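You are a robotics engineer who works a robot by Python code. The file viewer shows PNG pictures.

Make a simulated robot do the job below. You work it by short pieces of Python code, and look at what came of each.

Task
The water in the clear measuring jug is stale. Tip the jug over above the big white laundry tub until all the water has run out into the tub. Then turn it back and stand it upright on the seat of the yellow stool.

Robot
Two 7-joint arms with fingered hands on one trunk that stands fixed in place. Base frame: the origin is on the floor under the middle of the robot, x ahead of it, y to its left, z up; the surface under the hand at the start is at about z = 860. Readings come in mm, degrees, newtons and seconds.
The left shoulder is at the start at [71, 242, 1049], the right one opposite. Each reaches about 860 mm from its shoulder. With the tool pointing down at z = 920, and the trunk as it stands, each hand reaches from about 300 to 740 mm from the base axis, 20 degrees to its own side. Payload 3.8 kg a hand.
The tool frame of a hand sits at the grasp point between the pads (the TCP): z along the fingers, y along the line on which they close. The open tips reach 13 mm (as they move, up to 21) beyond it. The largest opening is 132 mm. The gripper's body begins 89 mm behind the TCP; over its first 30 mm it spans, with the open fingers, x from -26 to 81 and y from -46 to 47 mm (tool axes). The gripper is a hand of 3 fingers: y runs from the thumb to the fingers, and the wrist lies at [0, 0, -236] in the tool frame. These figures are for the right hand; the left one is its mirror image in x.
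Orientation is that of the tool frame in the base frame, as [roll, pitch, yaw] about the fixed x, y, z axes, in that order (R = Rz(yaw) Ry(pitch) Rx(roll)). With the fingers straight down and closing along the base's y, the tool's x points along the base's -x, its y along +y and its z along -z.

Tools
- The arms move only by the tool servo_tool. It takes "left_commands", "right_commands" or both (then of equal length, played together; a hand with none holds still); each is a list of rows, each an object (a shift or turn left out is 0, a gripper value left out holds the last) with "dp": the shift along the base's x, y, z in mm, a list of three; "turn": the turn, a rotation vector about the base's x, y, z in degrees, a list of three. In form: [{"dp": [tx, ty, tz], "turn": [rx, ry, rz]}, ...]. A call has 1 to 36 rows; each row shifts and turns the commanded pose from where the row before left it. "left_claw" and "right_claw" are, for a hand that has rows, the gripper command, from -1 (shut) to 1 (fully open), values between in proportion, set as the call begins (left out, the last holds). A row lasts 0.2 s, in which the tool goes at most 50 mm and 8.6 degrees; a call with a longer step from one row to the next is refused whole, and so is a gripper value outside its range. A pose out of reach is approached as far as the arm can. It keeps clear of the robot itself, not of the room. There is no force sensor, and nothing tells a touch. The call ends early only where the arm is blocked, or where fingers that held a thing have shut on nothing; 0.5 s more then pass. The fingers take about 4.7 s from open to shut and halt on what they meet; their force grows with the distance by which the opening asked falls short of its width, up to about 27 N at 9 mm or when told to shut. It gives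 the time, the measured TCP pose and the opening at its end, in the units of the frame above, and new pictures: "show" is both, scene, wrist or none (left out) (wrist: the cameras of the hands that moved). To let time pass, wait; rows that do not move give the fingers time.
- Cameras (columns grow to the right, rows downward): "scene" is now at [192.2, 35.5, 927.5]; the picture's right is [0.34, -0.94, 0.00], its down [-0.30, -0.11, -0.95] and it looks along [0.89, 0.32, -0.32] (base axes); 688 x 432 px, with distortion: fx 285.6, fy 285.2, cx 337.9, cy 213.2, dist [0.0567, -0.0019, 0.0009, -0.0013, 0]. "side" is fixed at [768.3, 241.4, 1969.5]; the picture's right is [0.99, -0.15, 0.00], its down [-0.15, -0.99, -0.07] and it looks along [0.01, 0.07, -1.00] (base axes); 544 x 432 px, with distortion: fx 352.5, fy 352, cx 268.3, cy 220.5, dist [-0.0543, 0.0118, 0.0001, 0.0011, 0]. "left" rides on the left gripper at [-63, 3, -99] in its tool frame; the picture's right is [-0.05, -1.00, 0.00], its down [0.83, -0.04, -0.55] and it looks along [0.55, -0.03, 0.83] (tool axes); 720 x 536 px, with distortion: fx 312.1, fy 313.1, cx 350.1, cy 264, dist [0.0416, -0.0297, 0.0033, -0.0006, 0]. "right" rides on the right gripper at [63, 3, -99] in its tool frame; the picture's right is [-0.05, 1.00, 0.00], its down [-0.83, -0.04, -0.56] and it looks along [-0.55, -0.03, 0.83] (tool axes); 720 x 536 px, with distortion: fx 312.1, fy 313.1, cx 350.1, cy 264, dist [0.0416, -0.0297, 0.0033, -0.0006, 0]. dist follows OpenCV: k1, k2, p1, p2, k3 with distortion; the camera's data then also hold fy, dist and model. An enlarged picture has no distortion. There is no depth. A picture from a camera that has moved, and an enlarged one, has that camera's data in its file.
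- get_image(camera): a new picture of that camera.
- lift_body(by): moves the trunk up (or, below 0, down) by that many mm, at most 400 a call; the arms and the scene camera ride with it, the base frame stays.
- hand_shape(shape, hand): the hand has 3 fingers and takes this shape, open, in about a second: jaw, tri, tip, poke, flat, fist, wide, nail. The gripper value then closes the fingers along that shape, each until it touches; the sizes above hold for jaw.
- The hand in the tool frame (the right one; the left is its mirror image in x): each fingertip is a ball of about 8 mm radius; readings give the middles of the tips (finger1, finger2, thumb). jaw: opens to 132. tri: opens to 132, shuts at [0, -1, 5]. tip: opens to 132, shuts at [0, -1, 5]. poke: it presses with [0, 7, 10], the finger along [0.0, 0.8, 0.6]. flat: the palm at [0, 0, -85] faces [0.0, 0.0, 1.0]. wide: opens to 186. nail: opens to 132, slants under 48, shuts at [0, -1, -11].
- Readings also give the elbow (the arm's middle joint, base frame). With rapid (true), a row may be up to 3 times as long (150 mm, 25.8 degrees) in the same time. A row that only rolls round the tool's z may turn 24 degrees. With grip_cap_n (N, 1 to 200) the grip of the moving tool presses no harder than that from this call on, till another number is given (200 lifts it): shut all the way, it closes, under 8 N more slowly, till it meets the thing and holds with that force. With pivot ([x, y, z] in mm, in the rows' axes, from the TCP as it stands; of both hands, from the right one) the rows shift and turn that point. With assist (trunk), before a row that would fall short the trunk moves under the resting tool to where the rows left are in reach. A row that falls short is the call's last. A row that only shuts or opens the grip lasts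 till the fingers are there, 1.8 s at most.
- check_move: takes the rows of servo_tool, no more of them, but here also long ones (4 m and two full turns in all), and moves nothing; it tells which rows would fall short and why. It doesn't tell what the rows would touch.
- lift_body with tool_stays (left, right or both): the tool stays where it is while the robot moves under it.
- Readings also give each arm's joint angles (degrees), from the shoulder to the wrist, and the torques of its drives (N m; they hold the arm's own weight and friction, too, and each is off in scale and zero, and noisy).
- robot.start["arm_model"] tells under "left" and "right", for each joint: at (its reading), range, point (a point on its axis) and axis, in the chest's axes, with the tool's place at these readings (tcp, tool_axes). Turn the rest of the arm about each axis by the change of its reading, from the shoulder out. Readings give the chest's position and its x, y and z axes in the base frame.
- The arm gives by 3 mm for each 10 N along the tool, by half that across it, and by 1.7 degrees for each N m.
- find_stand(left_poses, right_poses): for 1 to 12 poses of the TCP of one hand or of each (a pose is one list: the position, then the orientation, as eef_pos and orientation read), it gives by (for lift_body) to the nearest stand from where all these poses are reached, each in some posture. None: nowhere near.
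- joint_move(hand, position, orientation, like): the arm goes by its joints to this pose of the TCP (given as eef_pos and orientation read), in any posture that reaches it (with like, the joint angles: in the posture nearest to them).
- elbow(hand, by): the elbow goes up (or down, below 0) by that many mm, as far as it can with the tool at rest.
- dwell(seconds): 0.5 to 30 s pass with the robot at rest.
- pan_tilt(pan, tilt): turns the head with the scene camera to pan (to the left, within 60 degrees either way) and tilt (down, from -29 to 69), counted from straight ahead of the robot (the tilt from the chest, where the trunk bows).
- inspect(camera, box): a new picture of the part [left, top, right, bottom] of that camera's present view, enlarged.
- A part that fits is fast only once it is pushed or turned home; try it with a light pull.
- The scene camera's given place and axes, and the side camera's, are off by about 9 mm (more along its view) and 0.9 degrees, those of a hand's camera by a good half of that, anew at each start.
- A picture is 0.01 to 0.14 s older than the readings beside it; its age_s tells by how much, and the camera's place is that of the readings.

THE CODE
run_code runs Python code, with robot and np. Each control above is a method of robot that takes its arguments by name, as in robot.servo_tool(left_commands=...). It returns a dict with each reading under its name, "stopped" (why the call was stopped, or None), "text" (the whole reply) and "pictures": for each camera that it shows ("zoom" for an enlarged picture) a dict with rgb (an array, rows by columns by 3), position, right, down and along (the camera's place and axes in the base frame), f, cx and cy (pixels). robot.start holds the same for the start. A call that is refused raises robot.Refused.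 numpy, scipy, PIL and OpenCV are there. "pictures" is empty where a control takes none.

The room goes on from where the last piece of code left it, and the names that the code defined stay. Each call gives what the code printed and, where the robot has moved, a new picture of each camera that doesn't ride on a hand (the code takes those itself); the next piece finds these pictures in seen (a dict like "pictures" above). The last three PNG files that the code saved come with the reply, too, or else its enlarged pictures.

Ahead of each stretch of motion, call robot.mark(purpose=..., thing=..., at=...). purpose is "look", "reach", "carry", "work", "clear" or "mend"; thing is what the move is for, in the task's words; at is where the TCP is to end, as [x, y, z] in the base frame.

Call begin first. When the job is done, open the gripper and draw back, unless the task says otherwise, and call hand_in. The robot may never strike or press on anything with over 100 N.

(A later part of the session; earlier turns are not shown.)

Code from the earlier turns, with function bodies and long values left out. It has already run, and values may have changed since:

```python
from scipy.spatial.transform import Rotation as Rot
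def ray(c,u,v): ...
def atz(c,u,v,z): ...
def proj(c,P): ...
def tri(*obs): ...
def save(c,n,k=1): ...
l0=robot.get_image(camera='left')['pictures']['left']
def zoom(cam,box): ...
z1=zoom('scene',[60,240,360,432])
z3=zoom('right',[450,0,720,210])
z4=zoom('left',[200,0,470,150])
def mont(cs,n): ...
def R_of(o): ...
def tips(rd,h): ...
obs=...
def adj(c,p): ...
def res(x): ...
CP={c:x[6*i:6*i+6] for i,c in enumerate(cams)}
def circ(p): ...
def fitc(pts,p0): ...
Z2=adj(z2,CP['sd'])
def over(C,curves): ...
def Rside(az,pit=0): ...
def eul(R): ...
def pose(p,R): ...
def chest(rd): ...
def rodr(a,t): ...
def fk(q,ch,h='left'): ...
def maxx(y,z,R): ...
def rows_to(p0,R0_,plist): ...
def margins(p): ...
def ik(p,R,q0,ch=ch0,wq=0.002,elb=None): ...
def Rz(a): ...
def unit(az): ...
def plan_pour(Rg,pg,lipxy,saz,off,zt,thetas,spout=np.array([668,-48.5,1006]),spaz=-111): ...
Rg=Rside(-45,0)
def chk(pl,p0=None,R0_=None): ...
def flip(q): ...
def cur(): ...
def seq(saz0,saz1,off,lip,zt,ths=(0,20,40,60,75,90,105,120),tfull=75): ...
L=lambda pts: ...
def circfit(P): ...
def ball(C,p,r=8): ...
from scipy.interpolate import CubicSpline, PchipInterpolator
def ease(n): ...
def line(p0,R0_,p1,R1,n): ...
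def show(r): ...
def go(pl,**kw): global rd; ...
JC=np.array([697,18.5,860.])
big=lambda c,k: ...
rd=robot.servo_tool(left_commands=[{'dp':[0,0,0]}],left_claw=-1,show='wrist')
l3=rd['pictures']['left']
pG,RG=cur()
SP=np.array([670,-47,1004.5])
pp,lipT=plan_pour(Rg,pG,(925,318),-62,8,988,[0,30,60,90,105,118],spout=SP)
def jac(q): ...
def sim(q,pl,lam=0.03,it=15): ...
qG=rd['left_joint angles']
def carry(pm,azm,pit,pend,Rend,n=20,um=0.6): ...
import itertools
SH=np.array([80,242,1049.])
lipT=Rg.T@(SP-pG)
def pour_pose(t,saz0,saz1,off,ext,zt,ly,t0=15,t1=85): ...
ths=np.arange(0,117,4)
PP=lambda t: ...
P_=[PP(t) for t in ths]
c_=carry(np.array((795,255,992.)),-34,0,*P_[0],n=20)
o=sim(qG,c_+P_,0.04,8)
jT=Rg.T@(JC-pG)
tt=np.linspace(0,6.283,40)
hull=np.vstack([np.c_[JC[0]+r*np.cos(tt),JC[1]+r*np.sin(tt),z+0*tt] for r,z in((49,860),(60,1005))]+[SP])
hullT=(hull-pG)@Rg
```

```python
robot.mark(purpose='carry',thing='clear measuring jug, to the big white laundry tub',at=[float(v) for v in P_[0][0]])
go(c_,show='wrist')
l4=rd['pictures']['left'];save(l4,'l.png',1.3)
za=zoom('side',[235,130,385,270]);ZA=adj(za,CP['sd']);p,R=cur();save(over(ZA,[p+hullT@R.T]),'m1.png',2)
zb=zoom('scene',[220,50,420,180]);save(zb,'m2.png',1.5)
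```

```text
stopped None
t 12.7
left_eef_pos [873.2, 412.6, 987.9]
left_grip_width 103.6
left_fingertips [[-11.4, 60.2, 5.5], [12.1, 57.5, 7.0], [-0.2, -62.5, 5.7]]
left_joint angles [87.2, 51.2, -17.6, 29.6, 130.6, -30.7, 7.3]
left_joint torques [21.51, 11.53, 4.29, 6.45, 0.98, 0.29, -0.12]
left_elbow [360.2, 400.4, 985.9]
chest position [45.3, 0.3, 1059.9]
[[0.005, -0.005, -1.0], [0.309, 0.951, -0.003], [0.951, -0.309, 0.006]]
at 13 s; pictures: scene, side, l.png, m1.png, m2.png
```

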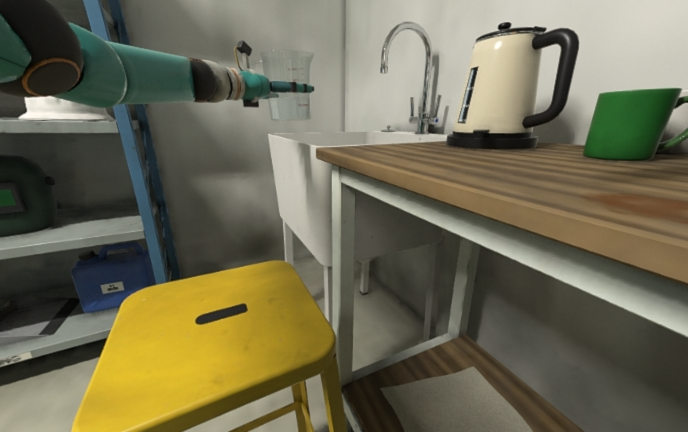

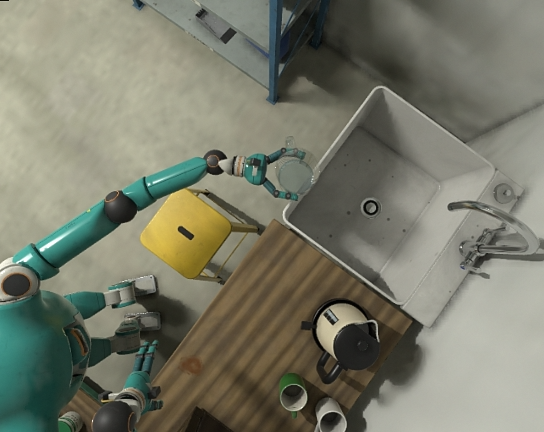

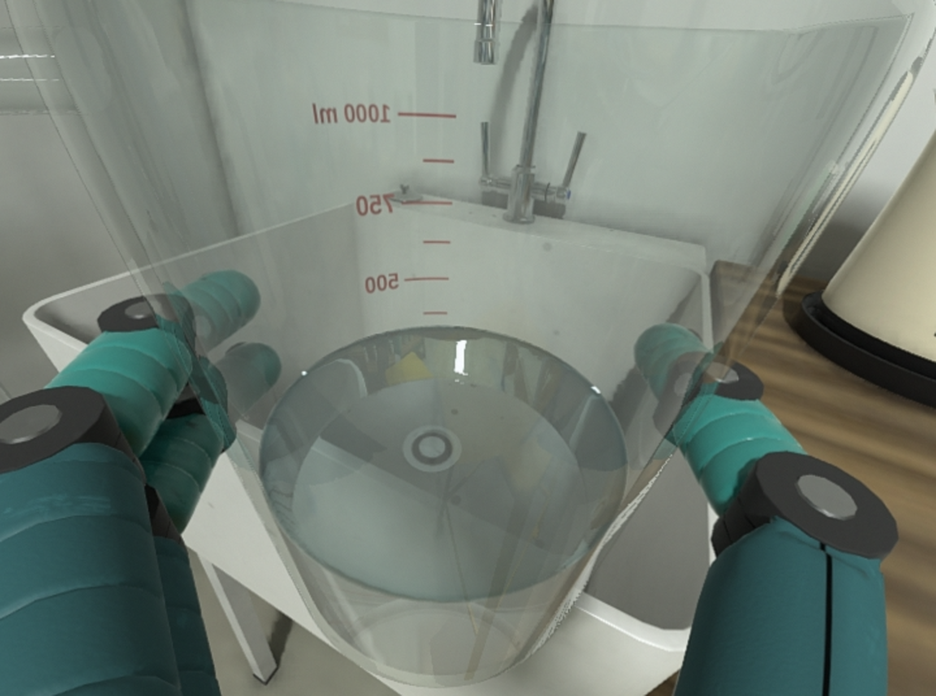

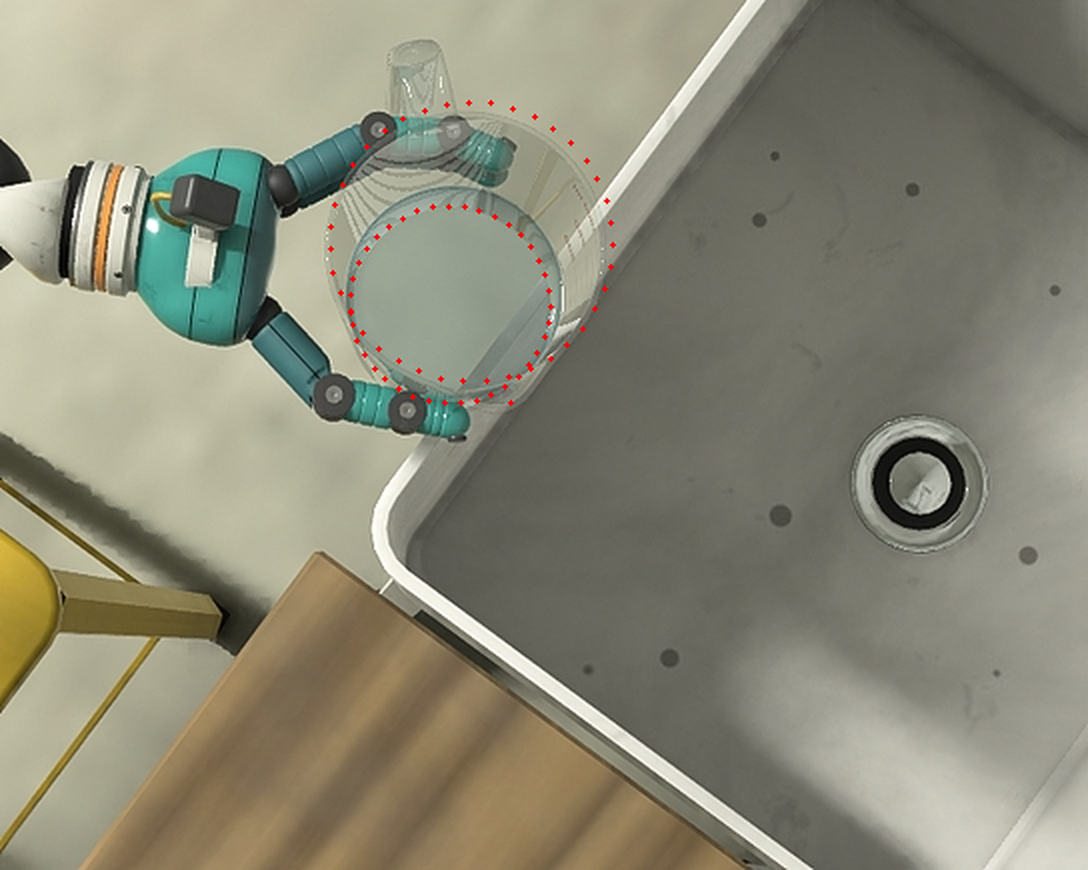

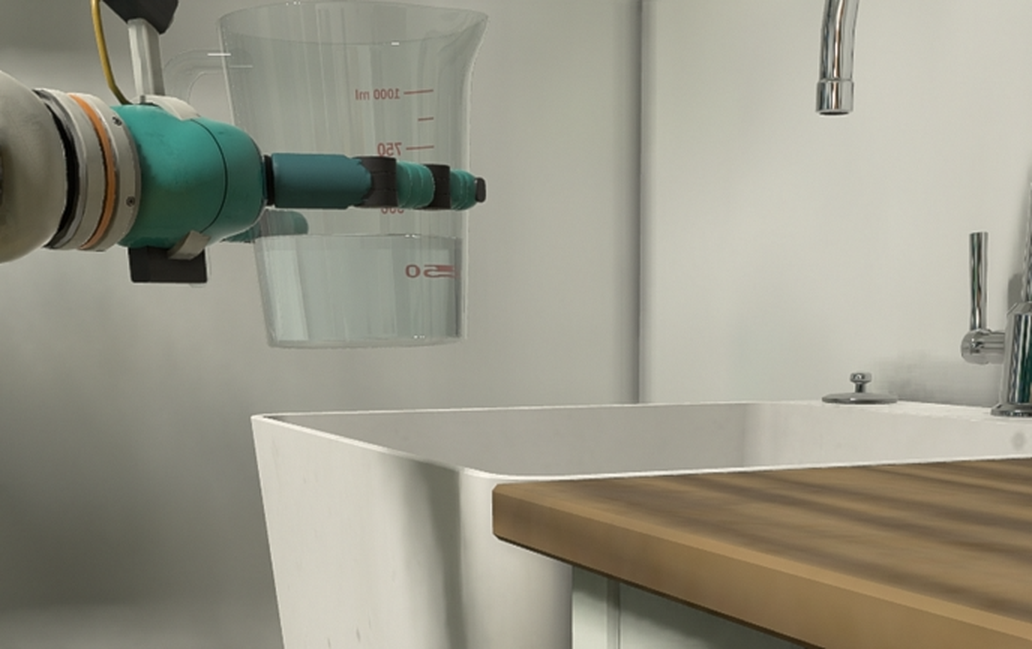

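```python
t1=[3,8,14,20,26,31,36,41,45,48,50]
t2=list(np.arange(51.5,93,1.5))+[95,98,102,106,109,111,112]
print(len(t2),chk([PP(t) for t in t1+t2[1::2]],*cur()))
robot.mark(purpose='work',thing='pour the stale water from the jug into the laundry tub',at=[float(v) for v in PP(112)[0]])
go([PP(t) for t in t1],show='wrist')
def views():
    save(robot.get_image(camera='left')['pictures']['left'],'l.png',1.3)
    za=zoom('side',[235,130,385,270]);ZA=adj(za,CP['sd']);p,R=cur();lp=p+R@lipT;print('lip',lp.round(),margins(lp))
    save(over(ZA,[np.array([lp,[lp[0],lp[1],863]])]),'m1.png',2)
    zb=zoom('scene',[220,50,420,180]);save(zb,'m2.png',1.5)
views()
print(chk([PP(t) for t in t2],*cur()))
```

```text
35 every row is in reach
stopped None
t 15.5
left_eef_pos [901.7, 409.4, 987.7]
left_grip_width 102.0
left_fingertips [[-11.6, 59.1, 6.3], [11.8, 56.8, 5.5], [-0.5, -64.1, 4.0]]
left_joint angles [105.9, 56.6, -70.3, 35.3, 78.1, -17.6, 54.8]
left_joint torques [22.06, 8.37, 5.83, 0.39, -0.05, 1.99, -0.19]
left_elbow [377.3, 387.3, 1064.0]
chest position [45.3, 0.3, 1060.1]
[[-0.221, 0.736, -0.64], [0.208, 0.677, 0.706], [0.953, 0.023, -0.303]]
lip [925. 311. 983.] (77, 81)
every row is in reach
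at 16 s; pictures: scene, side, l.png, m1.png, m2.png
```

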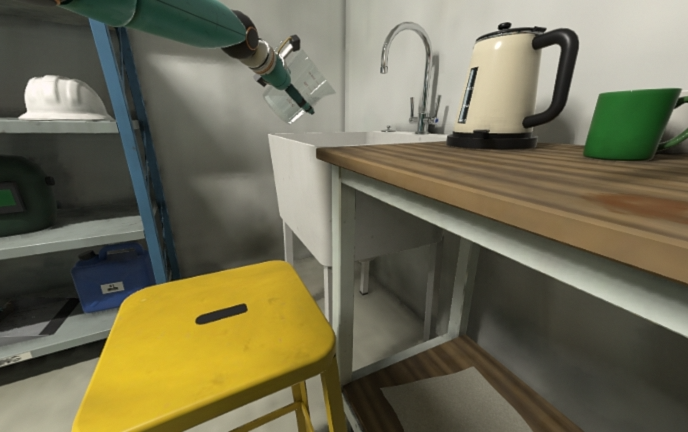

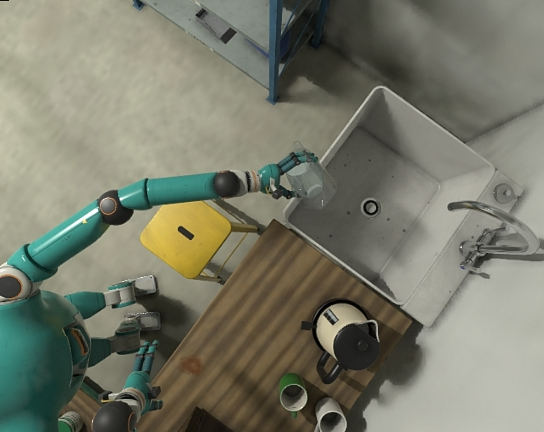

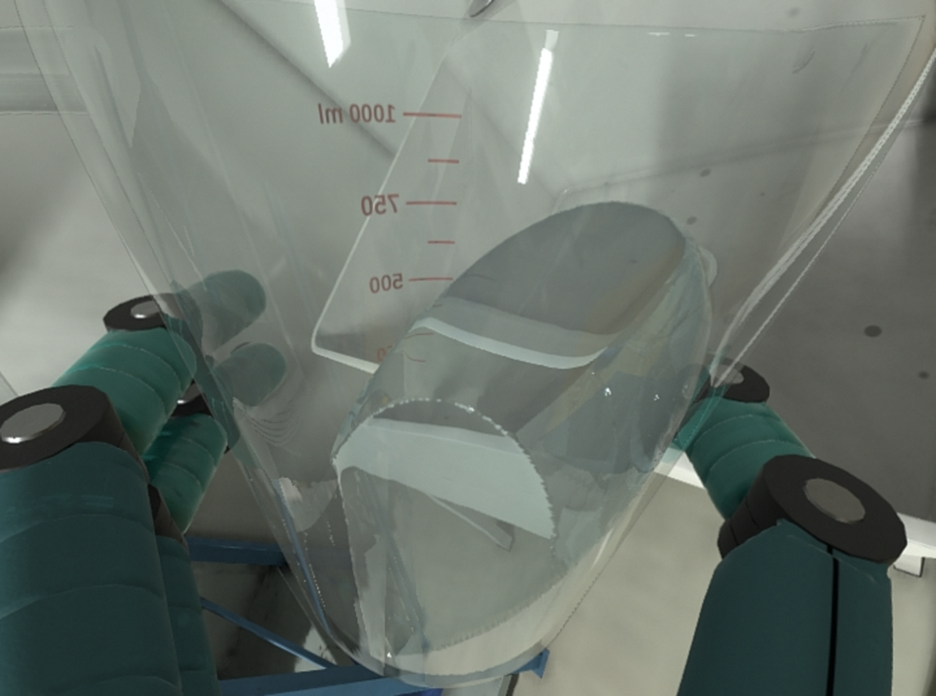

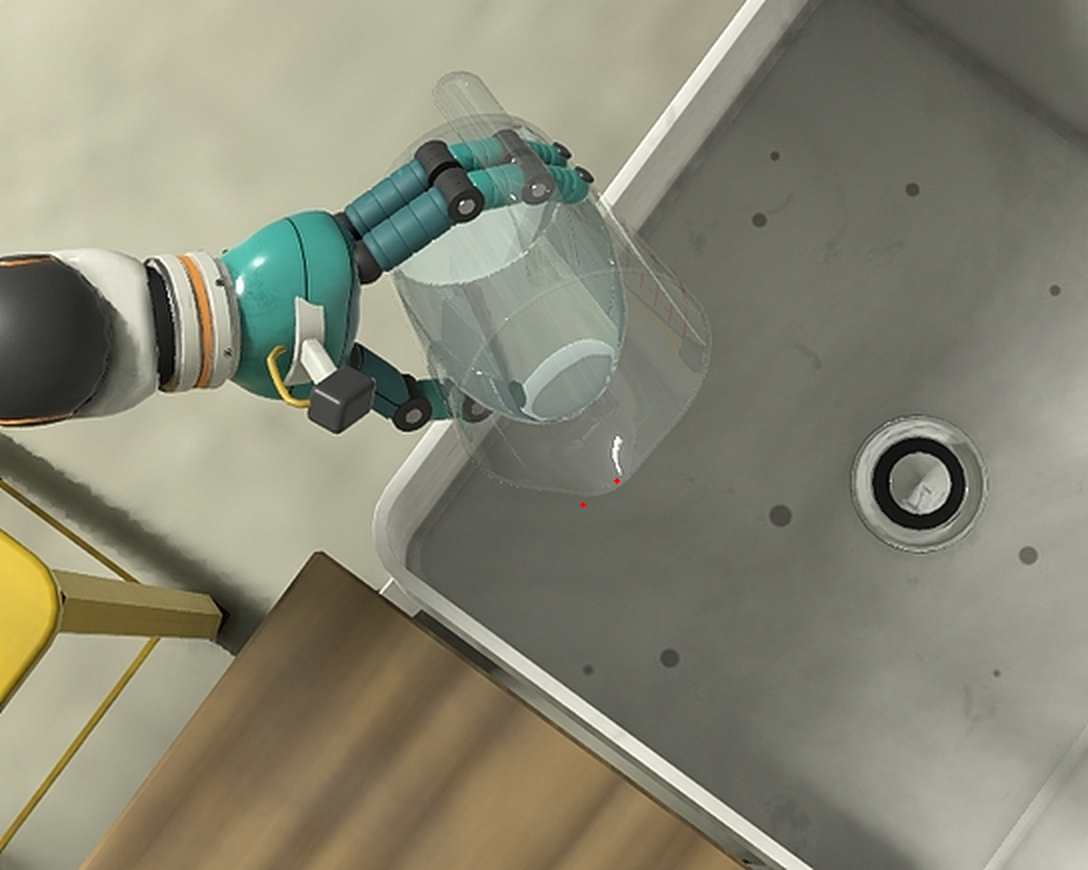

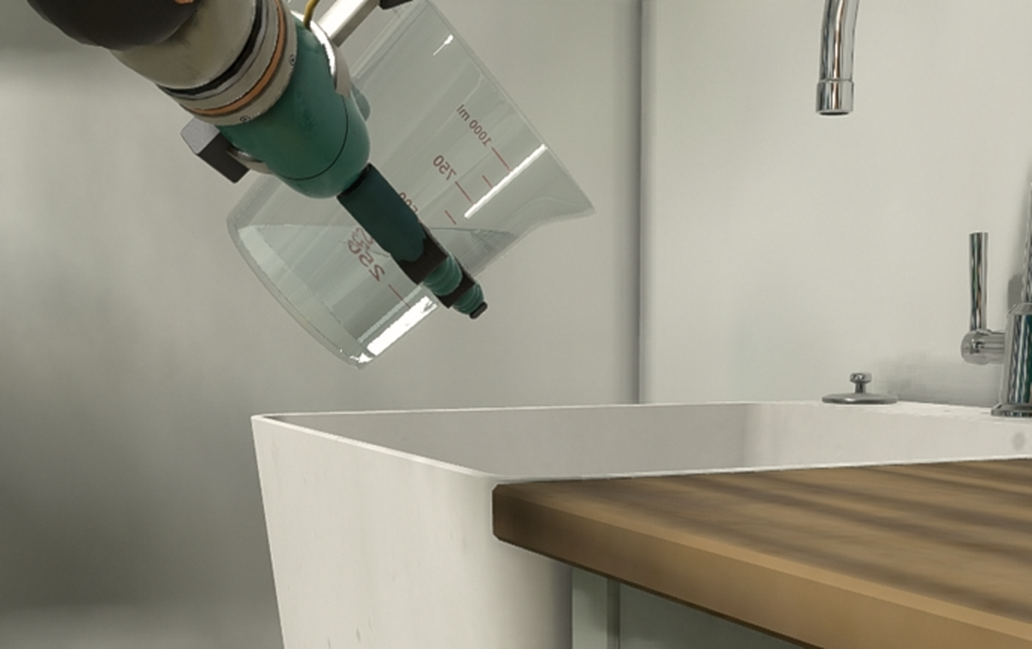

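```python
go([PP(t) for t in t2],show='wrist')
views()
```

```text
stopped None
t 23.7
left_eef_pos [884.0, 369.1, 989.2]
left_grip_width 101.4
left_fingertips [[-11.6, 59.1, 6.3], [12.4, 56.5, 5.8], [-0.5, -64.1, 4.0]]
left_joint angles [118.4, 44.0, -94.4, 36.1, 41.5, -50.2, 55.4]
left_joint torques [21.63, 5.88, 3.05, -1.73, -0.91, 0.18, -0.04]
left_elbow [404.9, 303.2, 1096.3]
chest position [44.6, 0.4, 1060.6]
[[-0.375, 0.847, 0.376], [0.498, -0.158, 0.853], [0.782, 0.507, -0.362]]
lip [896. 327. 898.] (46, 73)
at 24 s; pictures: scene, side, l.png, m1.png, m2.png
```

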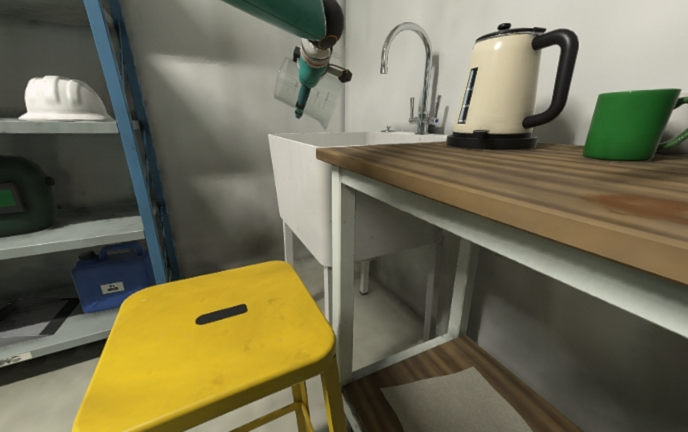

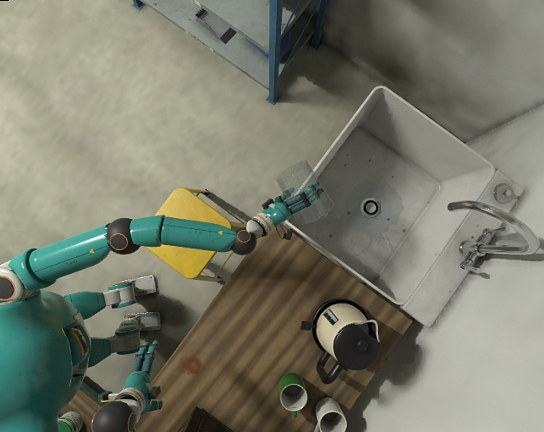

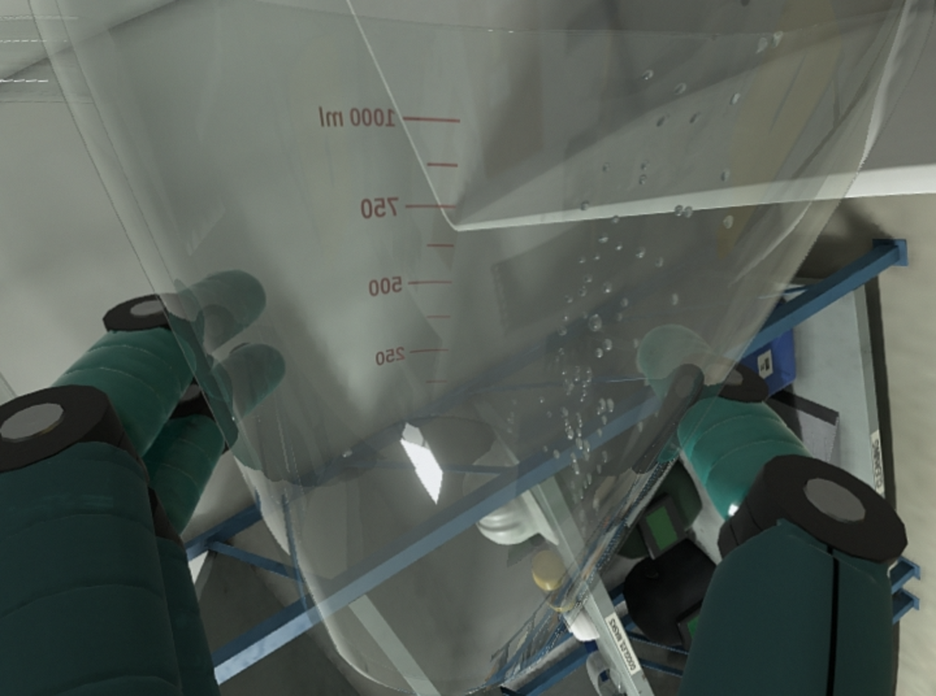

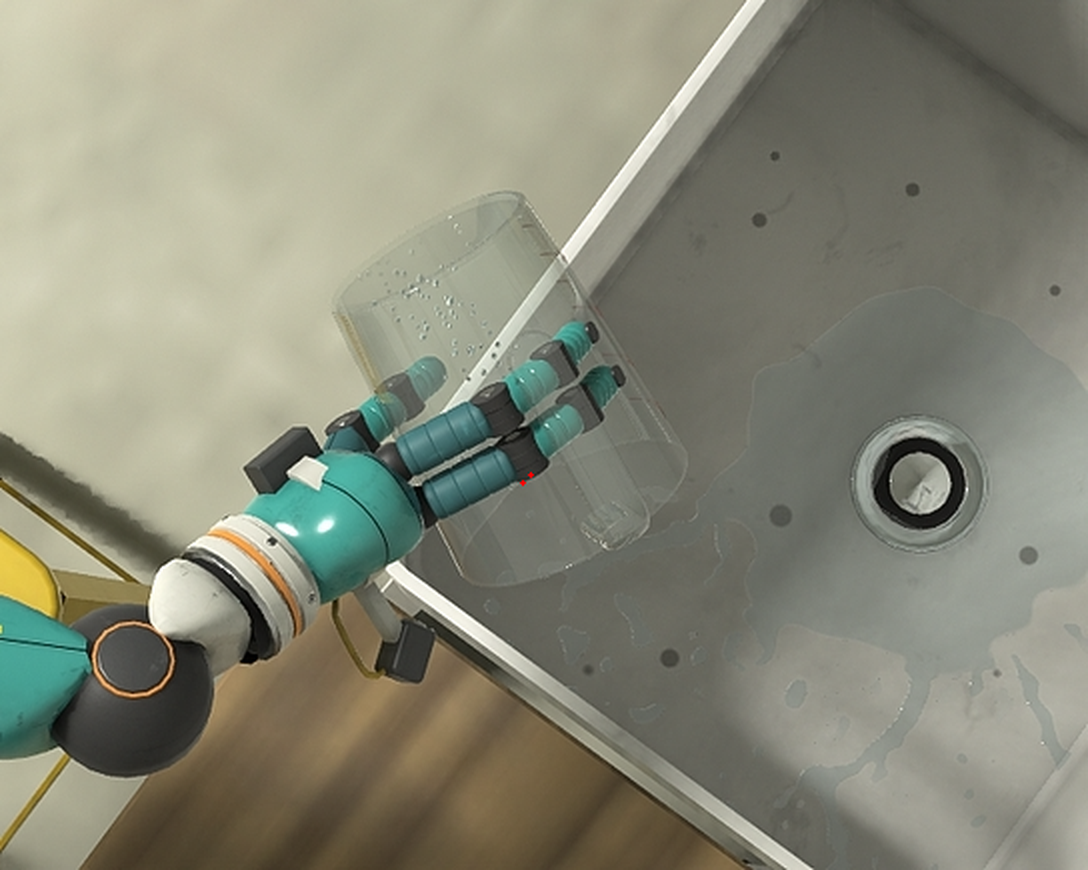

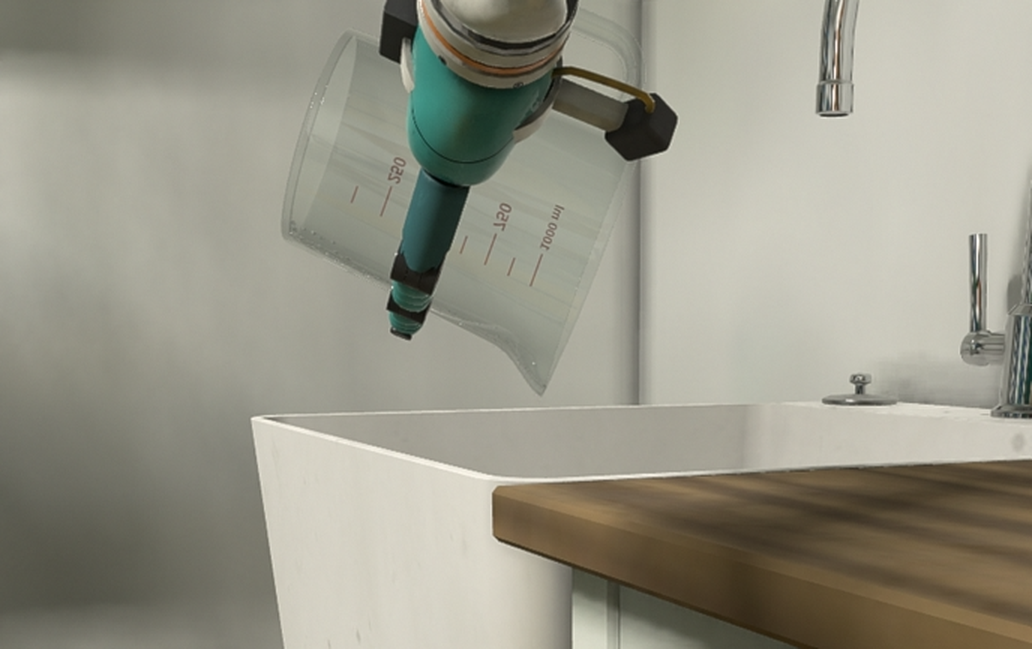

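```python
rd=robot.dwell(seconds=2.0);show(rd)
views()
qN=rd['left_joint angles']
tb=[109,104,97,90,83,76,69,62,55,48,41,34,27,20,13,7,2]
back=[PP(t) for t in tb]
ST=np.array([456,317,655.])
def tostool(az,n=19,hover=25):
    Re=Rside(az);pe=ST-Re@jT+[0,0,hover]
    p0,R0_=PP(0);a0=np.degrees(np.arctan2(R0_[1,2],R0_[0,2]))
    P=PchipInterpolator([0,0.35,0.65,0.87,1],np.array([p0,[700,405,965],[530,350,885],pe+[12,5,55],pe]));A=PchipInterpolator([0,0.7,1],[a0,az,az])
    t=np.arange(1,n+1)/n;u=0.5*t+0.5*ease(n)
    return [(P(v),Rside(float(A(v)))) for v in u]
for az in (-15,-25,-35,-45,-55):
    w=back+tostool(az);o=sim(qN,w,0.04,8);Q=np.array([v[0] for v in o])
    print(az,Q[-1].round(),Q[:,4].max().round(),o[-1][3].round(),round(max(v[1] for v in o),1),np.abs(np.diff(Q,axis=0)).max().round(),chk(w[:-1]+[(w[-1][0]-[0,0,28],w[-1][1])],*cur())[:150])
```

```text
stopped None
t 25.7
left_eef_pos [884.0, 369.1, 989.4]
left_grip_width 101.4
left_fingertips [[-11.6, 59.1, 6.3], [12.4, 56.5, 5.8], [-0.5, -64.1, 4.0]]
left_joint angles [118.4, 44.0, -94.4, 36.1, 41.5, -50.2, 55.4]
left_joint torques [21.34, 5.74, 3.39, -2.01, -0.83, 0.23, -0.06]
left_elbow [404.9, 303.2, 1096.3]
chest position [44.6, 0.4, 1060.6]
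[[-0.376, 0.848, 0.375], [0.497, -0.157, 0.853], [0.782, 0.507, -0.362]]
lip [896. 327. 898.] (46, 73)
-15 [ -2.  50. -10. 117.  73.  21.  55.] 138.0 [-22. 488. 858.] 1.0 18.0 every row is in reach
-25 [ -1.  29.  11. 113. 130. -24.  -9.] 142.0 [-48. 405. 795.] 1.0 18.0 every row is in reach
-35 [  1.  37.  10. 106. 140. -33. -14.] 147.0 [-25. 443. 813.] 1.0 18.0 every row is in reach
-45 [  5.  44.   8.  99. 146. -44. -16.] 152.0 [  5. 470. 829.] 1.0 18.0 every row is in reach
-55 [ 10.  50.   4.  91. 150. -55. -18.] 155.0 [ 40. 489. 842.] 1.0 18.0 every row is in reach
at 26 s; pictures: scene, side, l.png, m1.png, m2.png
```

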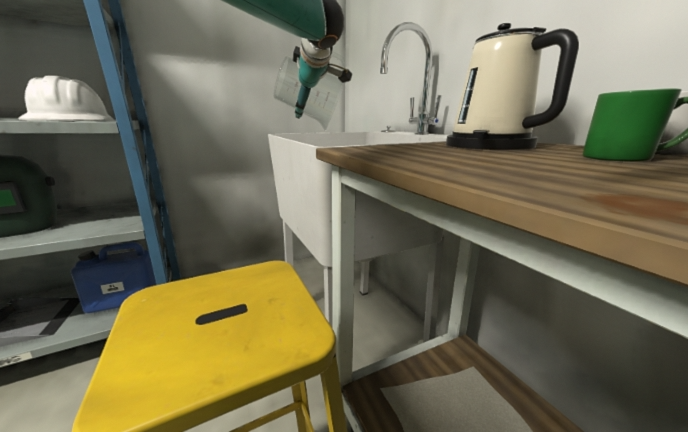

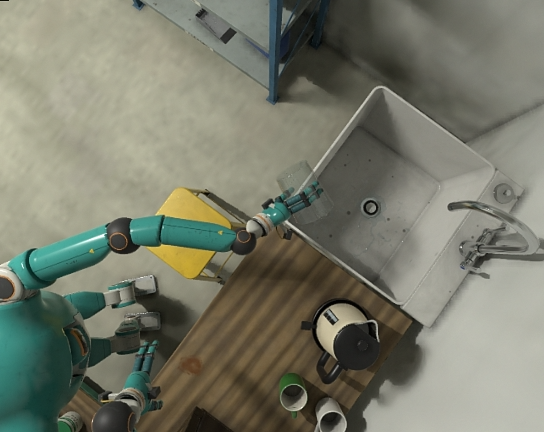

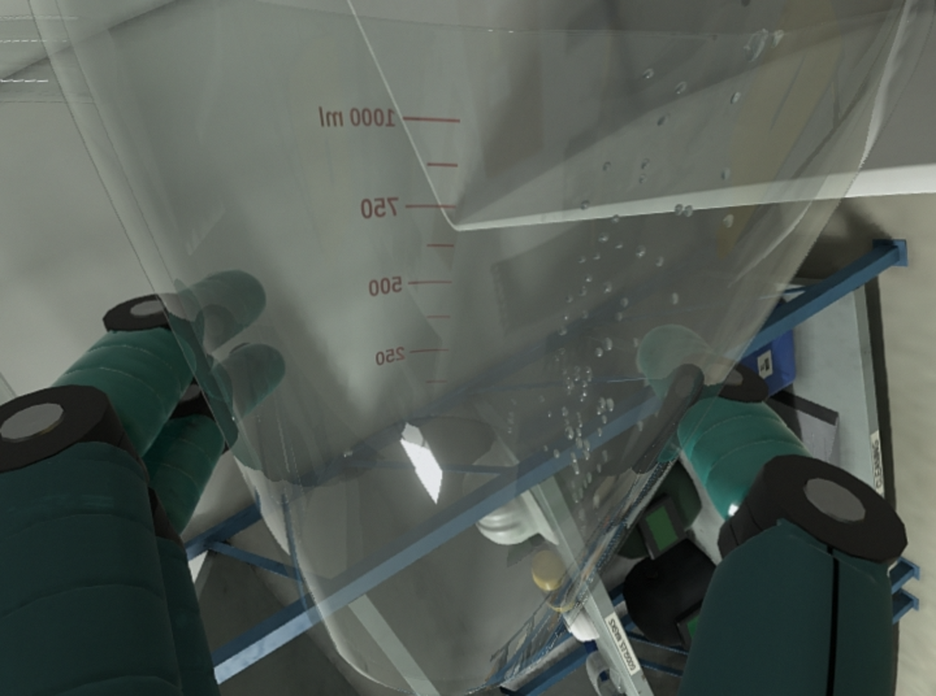

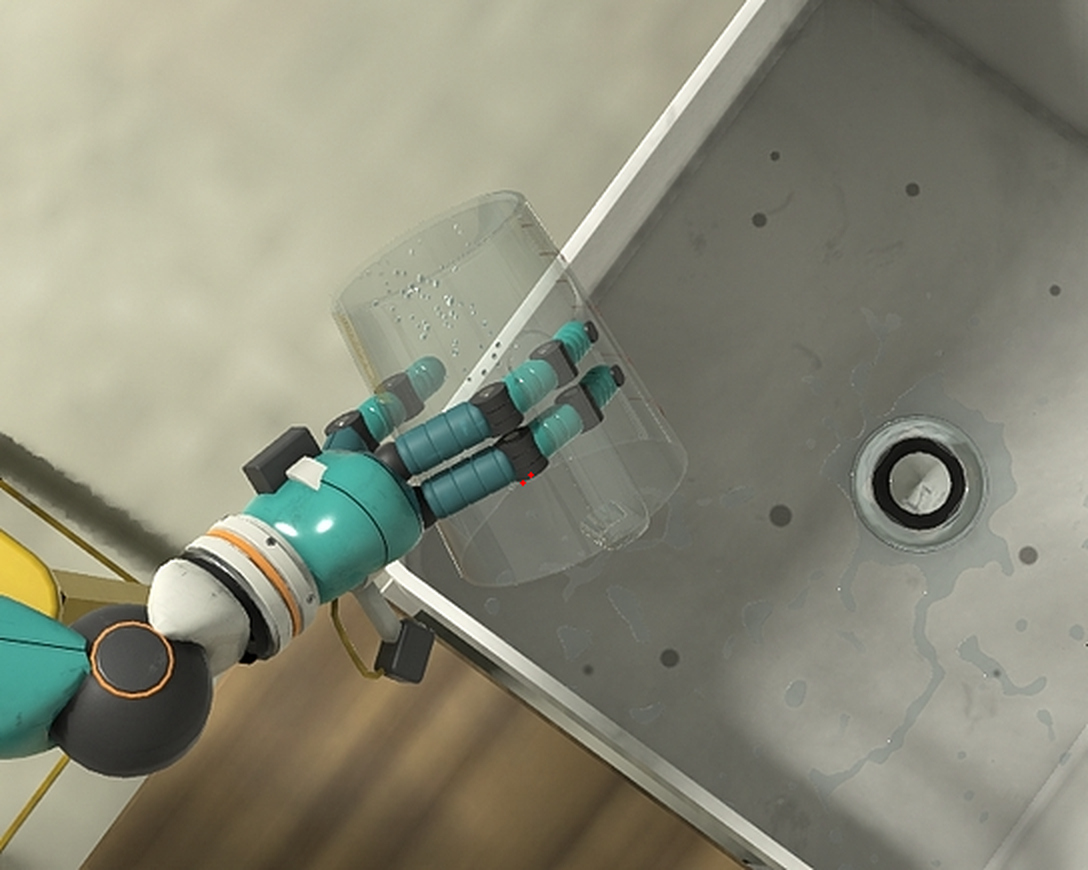

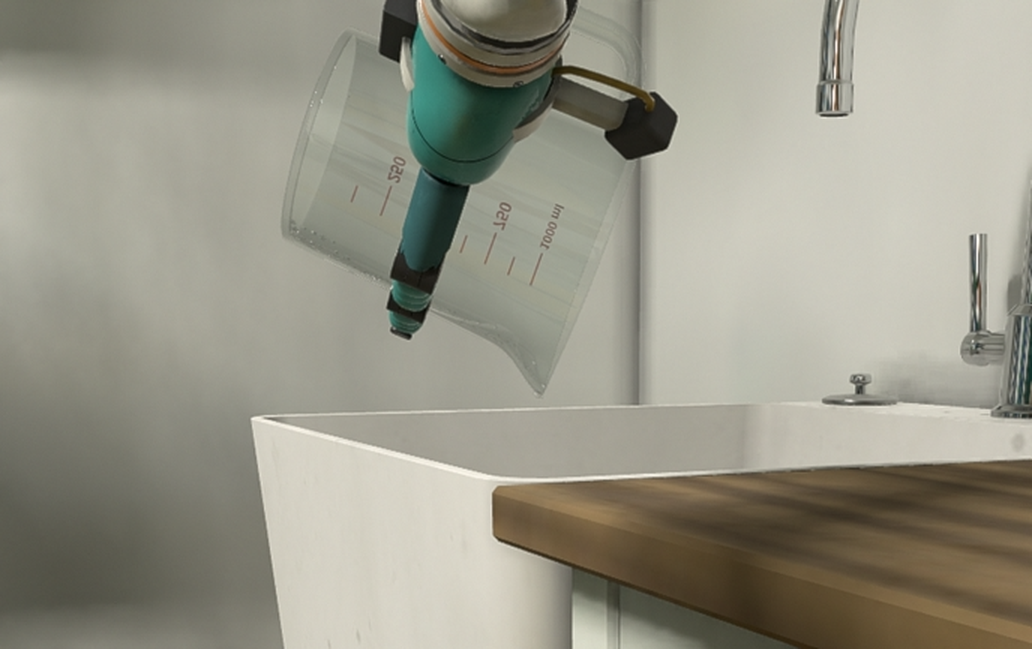

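```python
print('bench foot',atz(l0,312,356,0).round(),atz(l0,385,322,100).round(),atz(l0,575,205,100).round())
for z in (750,850,950): print(z,atz(l0,305,533,z).round(),atz(l0,440,480,z).round())
w=tostool(-35,n=19)
pe,Re=w[-1]
out=[(pe-[0,0,25],Re),(pe-[0,0,25]-60*Re[:,2],Re),(pe-[0,0,25]-110*Re[:,2],Re),(pe+[0,0,20]-150*Re[:,2],Re)]
for (p,R),(q,e1,e2,el) in list(zip(back+w+out,sim(qN,back+w+out,0.04,8)))[16:]: print(p.round(),q.round(),el.round())
print(max(np.linalg.norm(r['dp']) for r in rows_to(*cur(),back+w)),max(np.linalg.norm(r['turn']) for r in rows_to(*cur(),back+w)))
```

```text
bench foot [-1127.   437.     0.] [-731.   49.  100.] [ -56. -628.  100.]
750 [-1392.   394.   750.] [-859. -101.  750.]
850 [-1048.   374.   850.] [-618.  -25.  850.]
950 [-704.  354.  950.] [-376.   50.  950.]
[872. 411. 988.] [ 88.  52. -22.  30. 133. -30.   7.] [360. 401. 992.]
[858. 411. 988.] [ 83.  55. -21.  38. 134. -28.  11.] [344. 420. 979.]
[841. 411. 987.] [ 78.  58. -21.  45. 135. -27.  14.] [326. 439. 971.]
[820. 411. 985.] [ 73.  61. -20.  53. 136. -27.  16.] [306. 458. 964.]
[795. 410. 982.] [ 67.  64. -18.  60. 138. -26.  17.] [284. 476. 958.]
[768. 409. 978.] [ 61.  67. -15.  66. 140. -26.  17.] [259. 493. 953.]
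[739. 407. 973.] [ 54.  69. -11.  73. 142. -26.  16.] [232. 508. 948.]
[706. 405. 966.] [ 45.  70.  -6.  79. 144. -26.  15.] [203. 520. 943.]
[670. 401. 957.] [ 36.  71.   0.  86. 146. -25.  14.] [170. 530. 938.]
[629. 389. 942.] [ 26.  69.   7.  94. 147. -24.  12.] [133. 536. 928.]
[588. 375. 923.] [ 17.  66.  12. 102. 147. -23.   9.] [ 94. 536. 916.]
[552. 360. 902.] [ 10.  62.  15. 108. 146. -23.   7.] [ 61. 530. 902.]
[526. 348. 881.] [  6.  59.  15. 112. 145. -23.   4.] [ 36. 521. 888.]
[506. 337. 860.] [  3.  55.  15. 114. 144. -23.   1.] [ 16. 510. 875.]
[490. 328. 839.] [  1.  51.  14. 115. 143. -24.  -2.] [ -0. 497. 861.]
[478. 321. 818.] [  0.  47.  13. 114. 142. -26.  -5.] [-12. 483. 848.]
[471. 317. 798.] [  0.  44.  12. 113. 141. -28.  -8.] [-19. 471. 837.]
[466. 315. 779.] [  0.  41.  11. 111. 140. -30. -10.] [-23. 460. 828.]
[463. 314. 763.] [  1.  39.  11. 109. 140. -32. -12.] [-25. 450. 819.]
[461. 313. 750.] [  1.  37.  10. 106. 140. -33. -14.] [-25. 443. 813.]
[461. 313. 725.] [  3.  35.  10. 102. 140. -37. -18.] [-21. 430. 802.]
[412. 348. 725.] [ -5.  34.  15. 102. 143. -44. -20.] [-60. 429. 818.]
[371. 376. 725.] [-10.  33.  20. 101. 146. -51. -22.] [-88. 427. 833.]
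[338. 399. 770.] [-18.  35.  26. 107. 150. -53. -19.] [-120.  436.  867.]
47.920830358748205 7.553482744426061
at 26 s; pictures: none, as the robot has not moved
```

```python
robot.mark(purpose='work',thing='turn the empty jug back upright',at=[float(v) for v in PP(0)[0]])
go(back+[PP(0)])
w=tostool(-35,n=20,hover=18)
c=chk(w,*cur());print(c)
if rd['stopped'] is None and c.startswith('every'):
    robot.mark(purpose='carry',thing='clear measuring jug, onto the seat of the yellow stool',at=[float(v) for v in w[-1][0]-[0,0,18]])
    go(w,show='wrist')
    l5=rd['pictures']['left'];mont([l3,l5],'l.png')
    za=zoom('side',[130,175,260,295]);ZA=adj(za,CP['sd']);p,R=cur();save(over(ZA,[p+hullT@R.T]),'m1.png',2)
    zb=zoom('scene',[90,170,330,370]);ZB=adj(zb,CP['sc']);save(over(ZB,[p+hullT@R.T]),'m2.png',2)
```

```text
stopped None
t 29.6
left_eef_pos [871.3, 411.2, 987.4]
left_grip_width 101.4
left_fingertips [[-11.6, 59.1, 6.3], [12.4, 56.5, 5.8], [-0.5, -64.1, 4.0]]
left_joint angles [87.3, 51.4, -18.8, 29.4, 131.5, -30.8, 7.0]
left_joint torques [18.94, 10.06, 3.38, 5.11, 0.7, 0.09, -0.12]
left_elbow [359.2, 396.9, 986.9]
chest position [44.5, 0.5, 1060.3]
[[-0.0, 0.003, -1.0], [0.309, 0.951, 0.003], [0.951, -0.309, -0.001]]
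every row is in reach
stopped None
t 34.1
left_eef_pos [460.2, 313.5, 742.0]
left_grip_width 101.4
left_fingertips [[-11.6, 59.1, 6.3], [12.7, 58.1, 4.8], [-0.5, -63.1, 4.2]]
left_joint angles [2.3, 33.5, 12.6, 105.3, 133.6, -36.5, -10.2]
left_joint torques [1.03, 8.19, 3.86, 6.56, 0.83, -0.14, -0.05]
left_elbow [-23.3, 425.7, 799.3]
chest position [44.5, 0.3, 1060.3]
[[-0.003, -0.001, -1.0], [0.574, 0.819, -0.003], [0.819, -0.574, -0.002]]
l.png 0 (536, 720, 3)
l.png 720 (536, 720, 3)
at 34 s; pictures: scene, side, l.png, m1.png, m2.png
```

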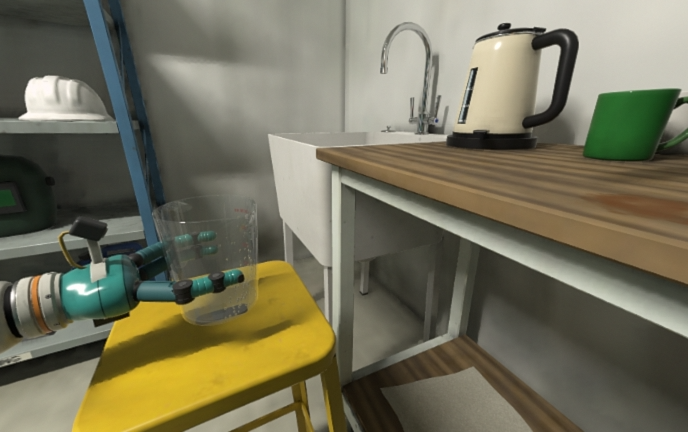

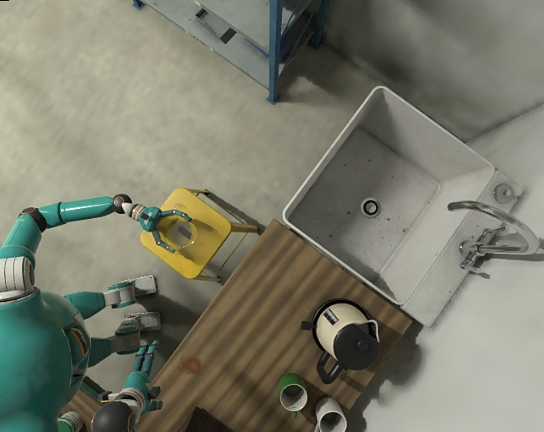

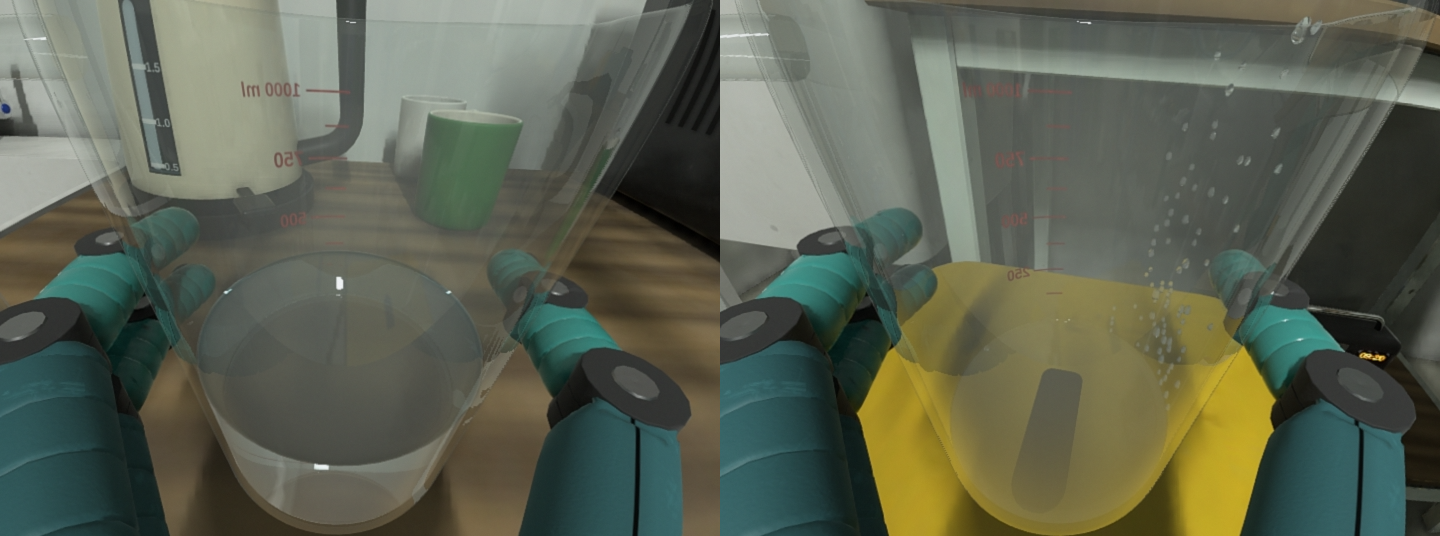

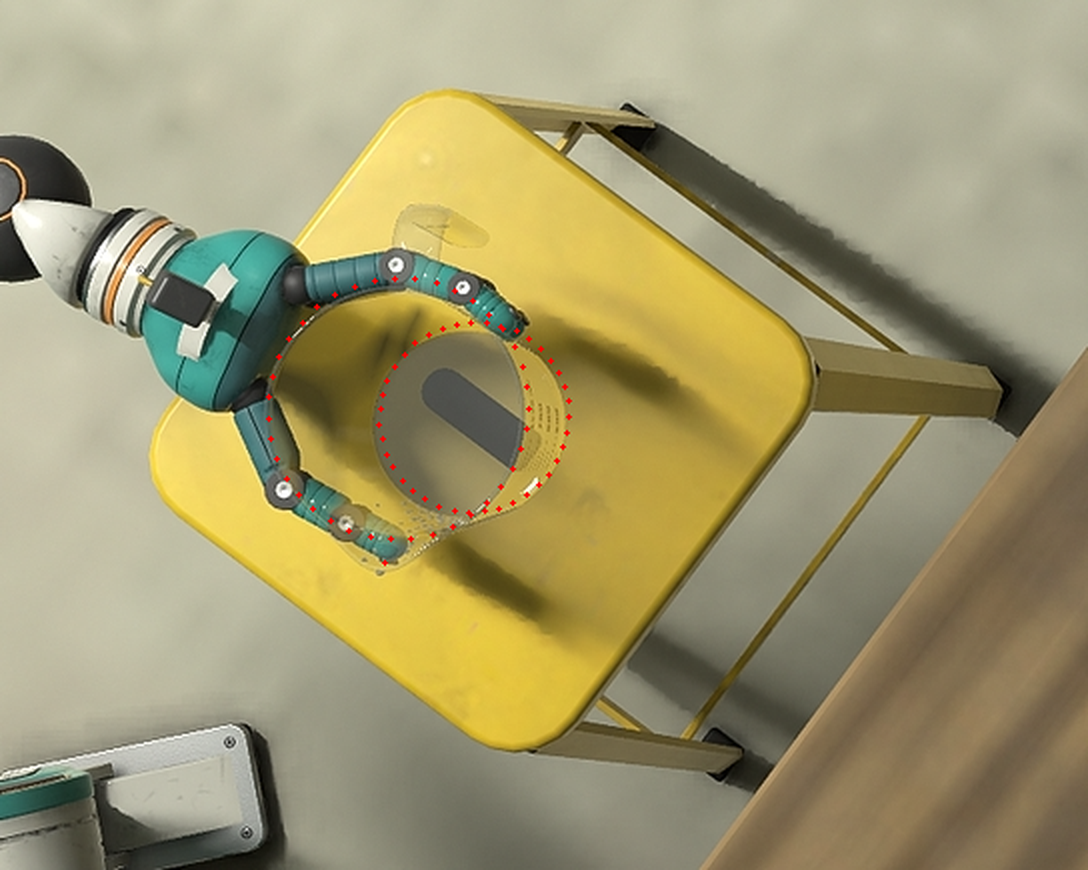

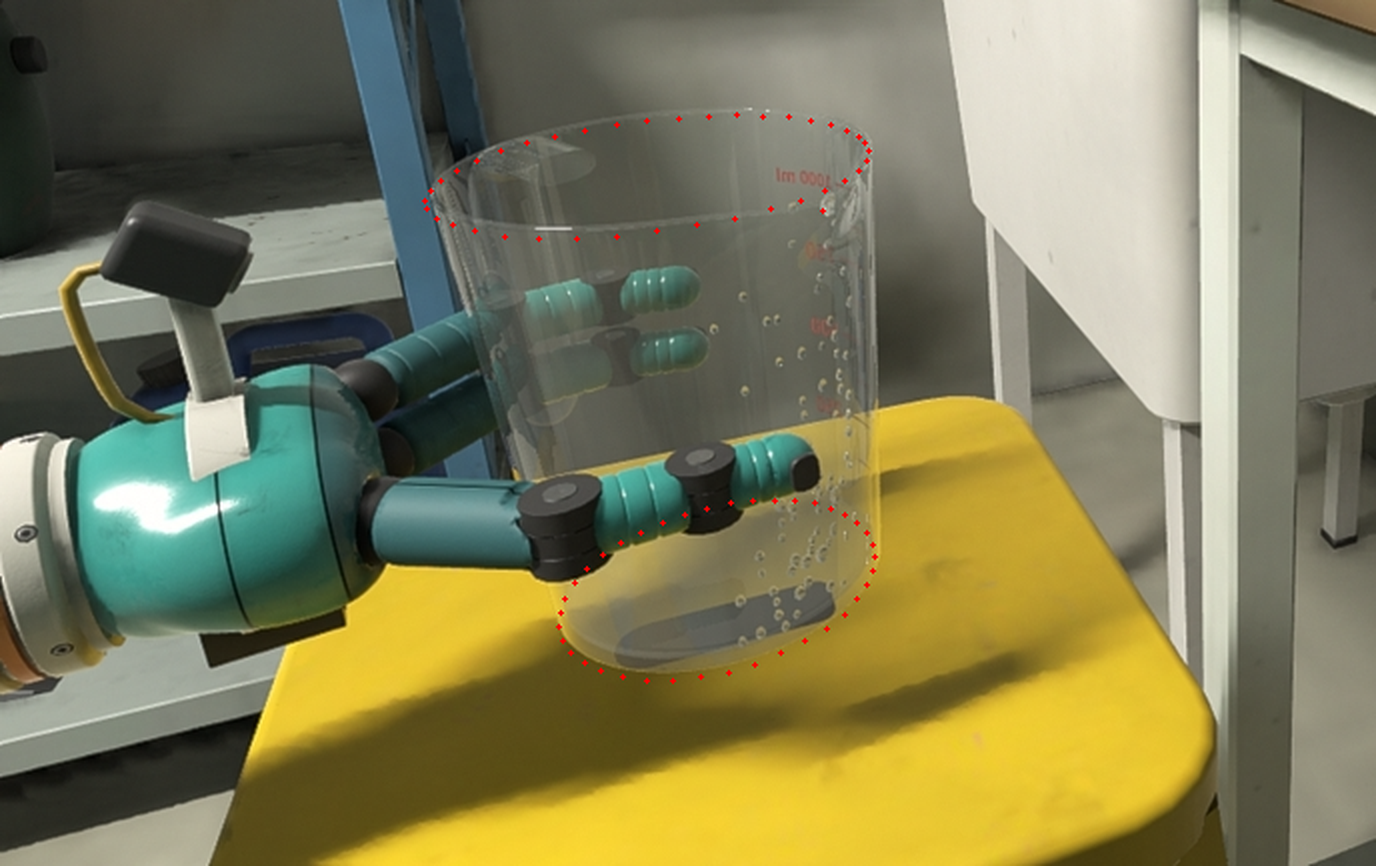

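```python
Z1=adj(z1,CP['sc']);Z3=adj(z3,CP['r']);Z4=adj(z4,CP['l'])
for z in (646,650,653,656):
    A_=atz(l5,316,513,z);B_=atz(l5,342,369,z)
    print(z,A_.round(1),B_.round(1),np.linalg.norm(A_-B_).round(1),[np.linalg.norm(atz(C,*obs['slotA'][i][2:],z)-atz(C,*obs['slotB'][i][2:],z)).round(1) for i,C in enumerate((Z1,Z2,Z3,Z4))])
print(tri((l5,316,513),(z4,309,138)),tri((l5,342,369),(z4,396,31)))
print(tri((l5,316,513),(Z2,213,190)),tri((l5,342,369),(Z2,266,229)))
```

```text
646 [427.6 346.7 646. ] [480.7 298.2 646. ] 71.9 [np.float64(71.5), np.float64(69.9), np.float64(69.0), np.float64(70.5)]
650 [426.4 347.3 650. ] [478.2 300.1 650. ] 70.1 [np.float64(70.4), np.float64(69.7), np.float64(68.5), np.float64(70.0)]
653 [425.6 347.8 653. ] [476.3 301.5 653. ] 68.7 [np.float64(69.7), np.float64(69.6), np.float64(68.2), np.float64(69.7)]
656 [424.7 348.3 656. ] [474.5 302.8 656. ] 67.4 [np.float64(68.9), np.float64(69.4), np.float64(67.8), np.float64(69.4)]
(array([428.5, 345.7, 641.6]), [0.4, 0.4]) (array([479.8, 297. , 645.6]), [1.5, 1.5])
(array([426.8, 344.3, 645.3]), [2.4, 2.4]) (array([478.1, 295.9, 647.6]), [3.5, 3.5])
at 34 s; pictures: none, as the robot has not moved
```

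```python
p0,R0c=cur();Re=Rside(-35)
go(line(p0,R0c,[p0[0]-1,p0[1]+1,719.5],Re,6),show='wrist')
l6=rd['pictures']['left'];mont([l5,l6],'l.png')
zb=zoom('scene',[90,170,330,370]);save(zb,'m2.png',2)
```

```text
stopped None
t 35.6
left_eef_pos [462.2, 315.2, 719.2]
left_grip_width 101.4
left_fingertips [[-11.6, 59.1, 6.3], [12.7, 58.1, 4.8], [-0.5, -63.1, 4.2]]
left_joint angles [3.5, 31.1, 12.7, 101.0, 133.6, -39.7, -13.3]
left_joint torques [2.1, 7.27, 4.23, 6.15, 0.81, -0.3, -0.11]
left_elbow [-23.0, 413.3, 789.0]
chest position [44.5, 0.3, 1060.3]
[[-0.003, -0.0, -1.0], [0.572, 0.82, -0.002], [0.82, -0.572, -0.003]]
l.png 0 (536, 720, 3)
l.png 720 (536, 720, 3)
at 36 s; pictures: scene, side, l.png, m2.png
```

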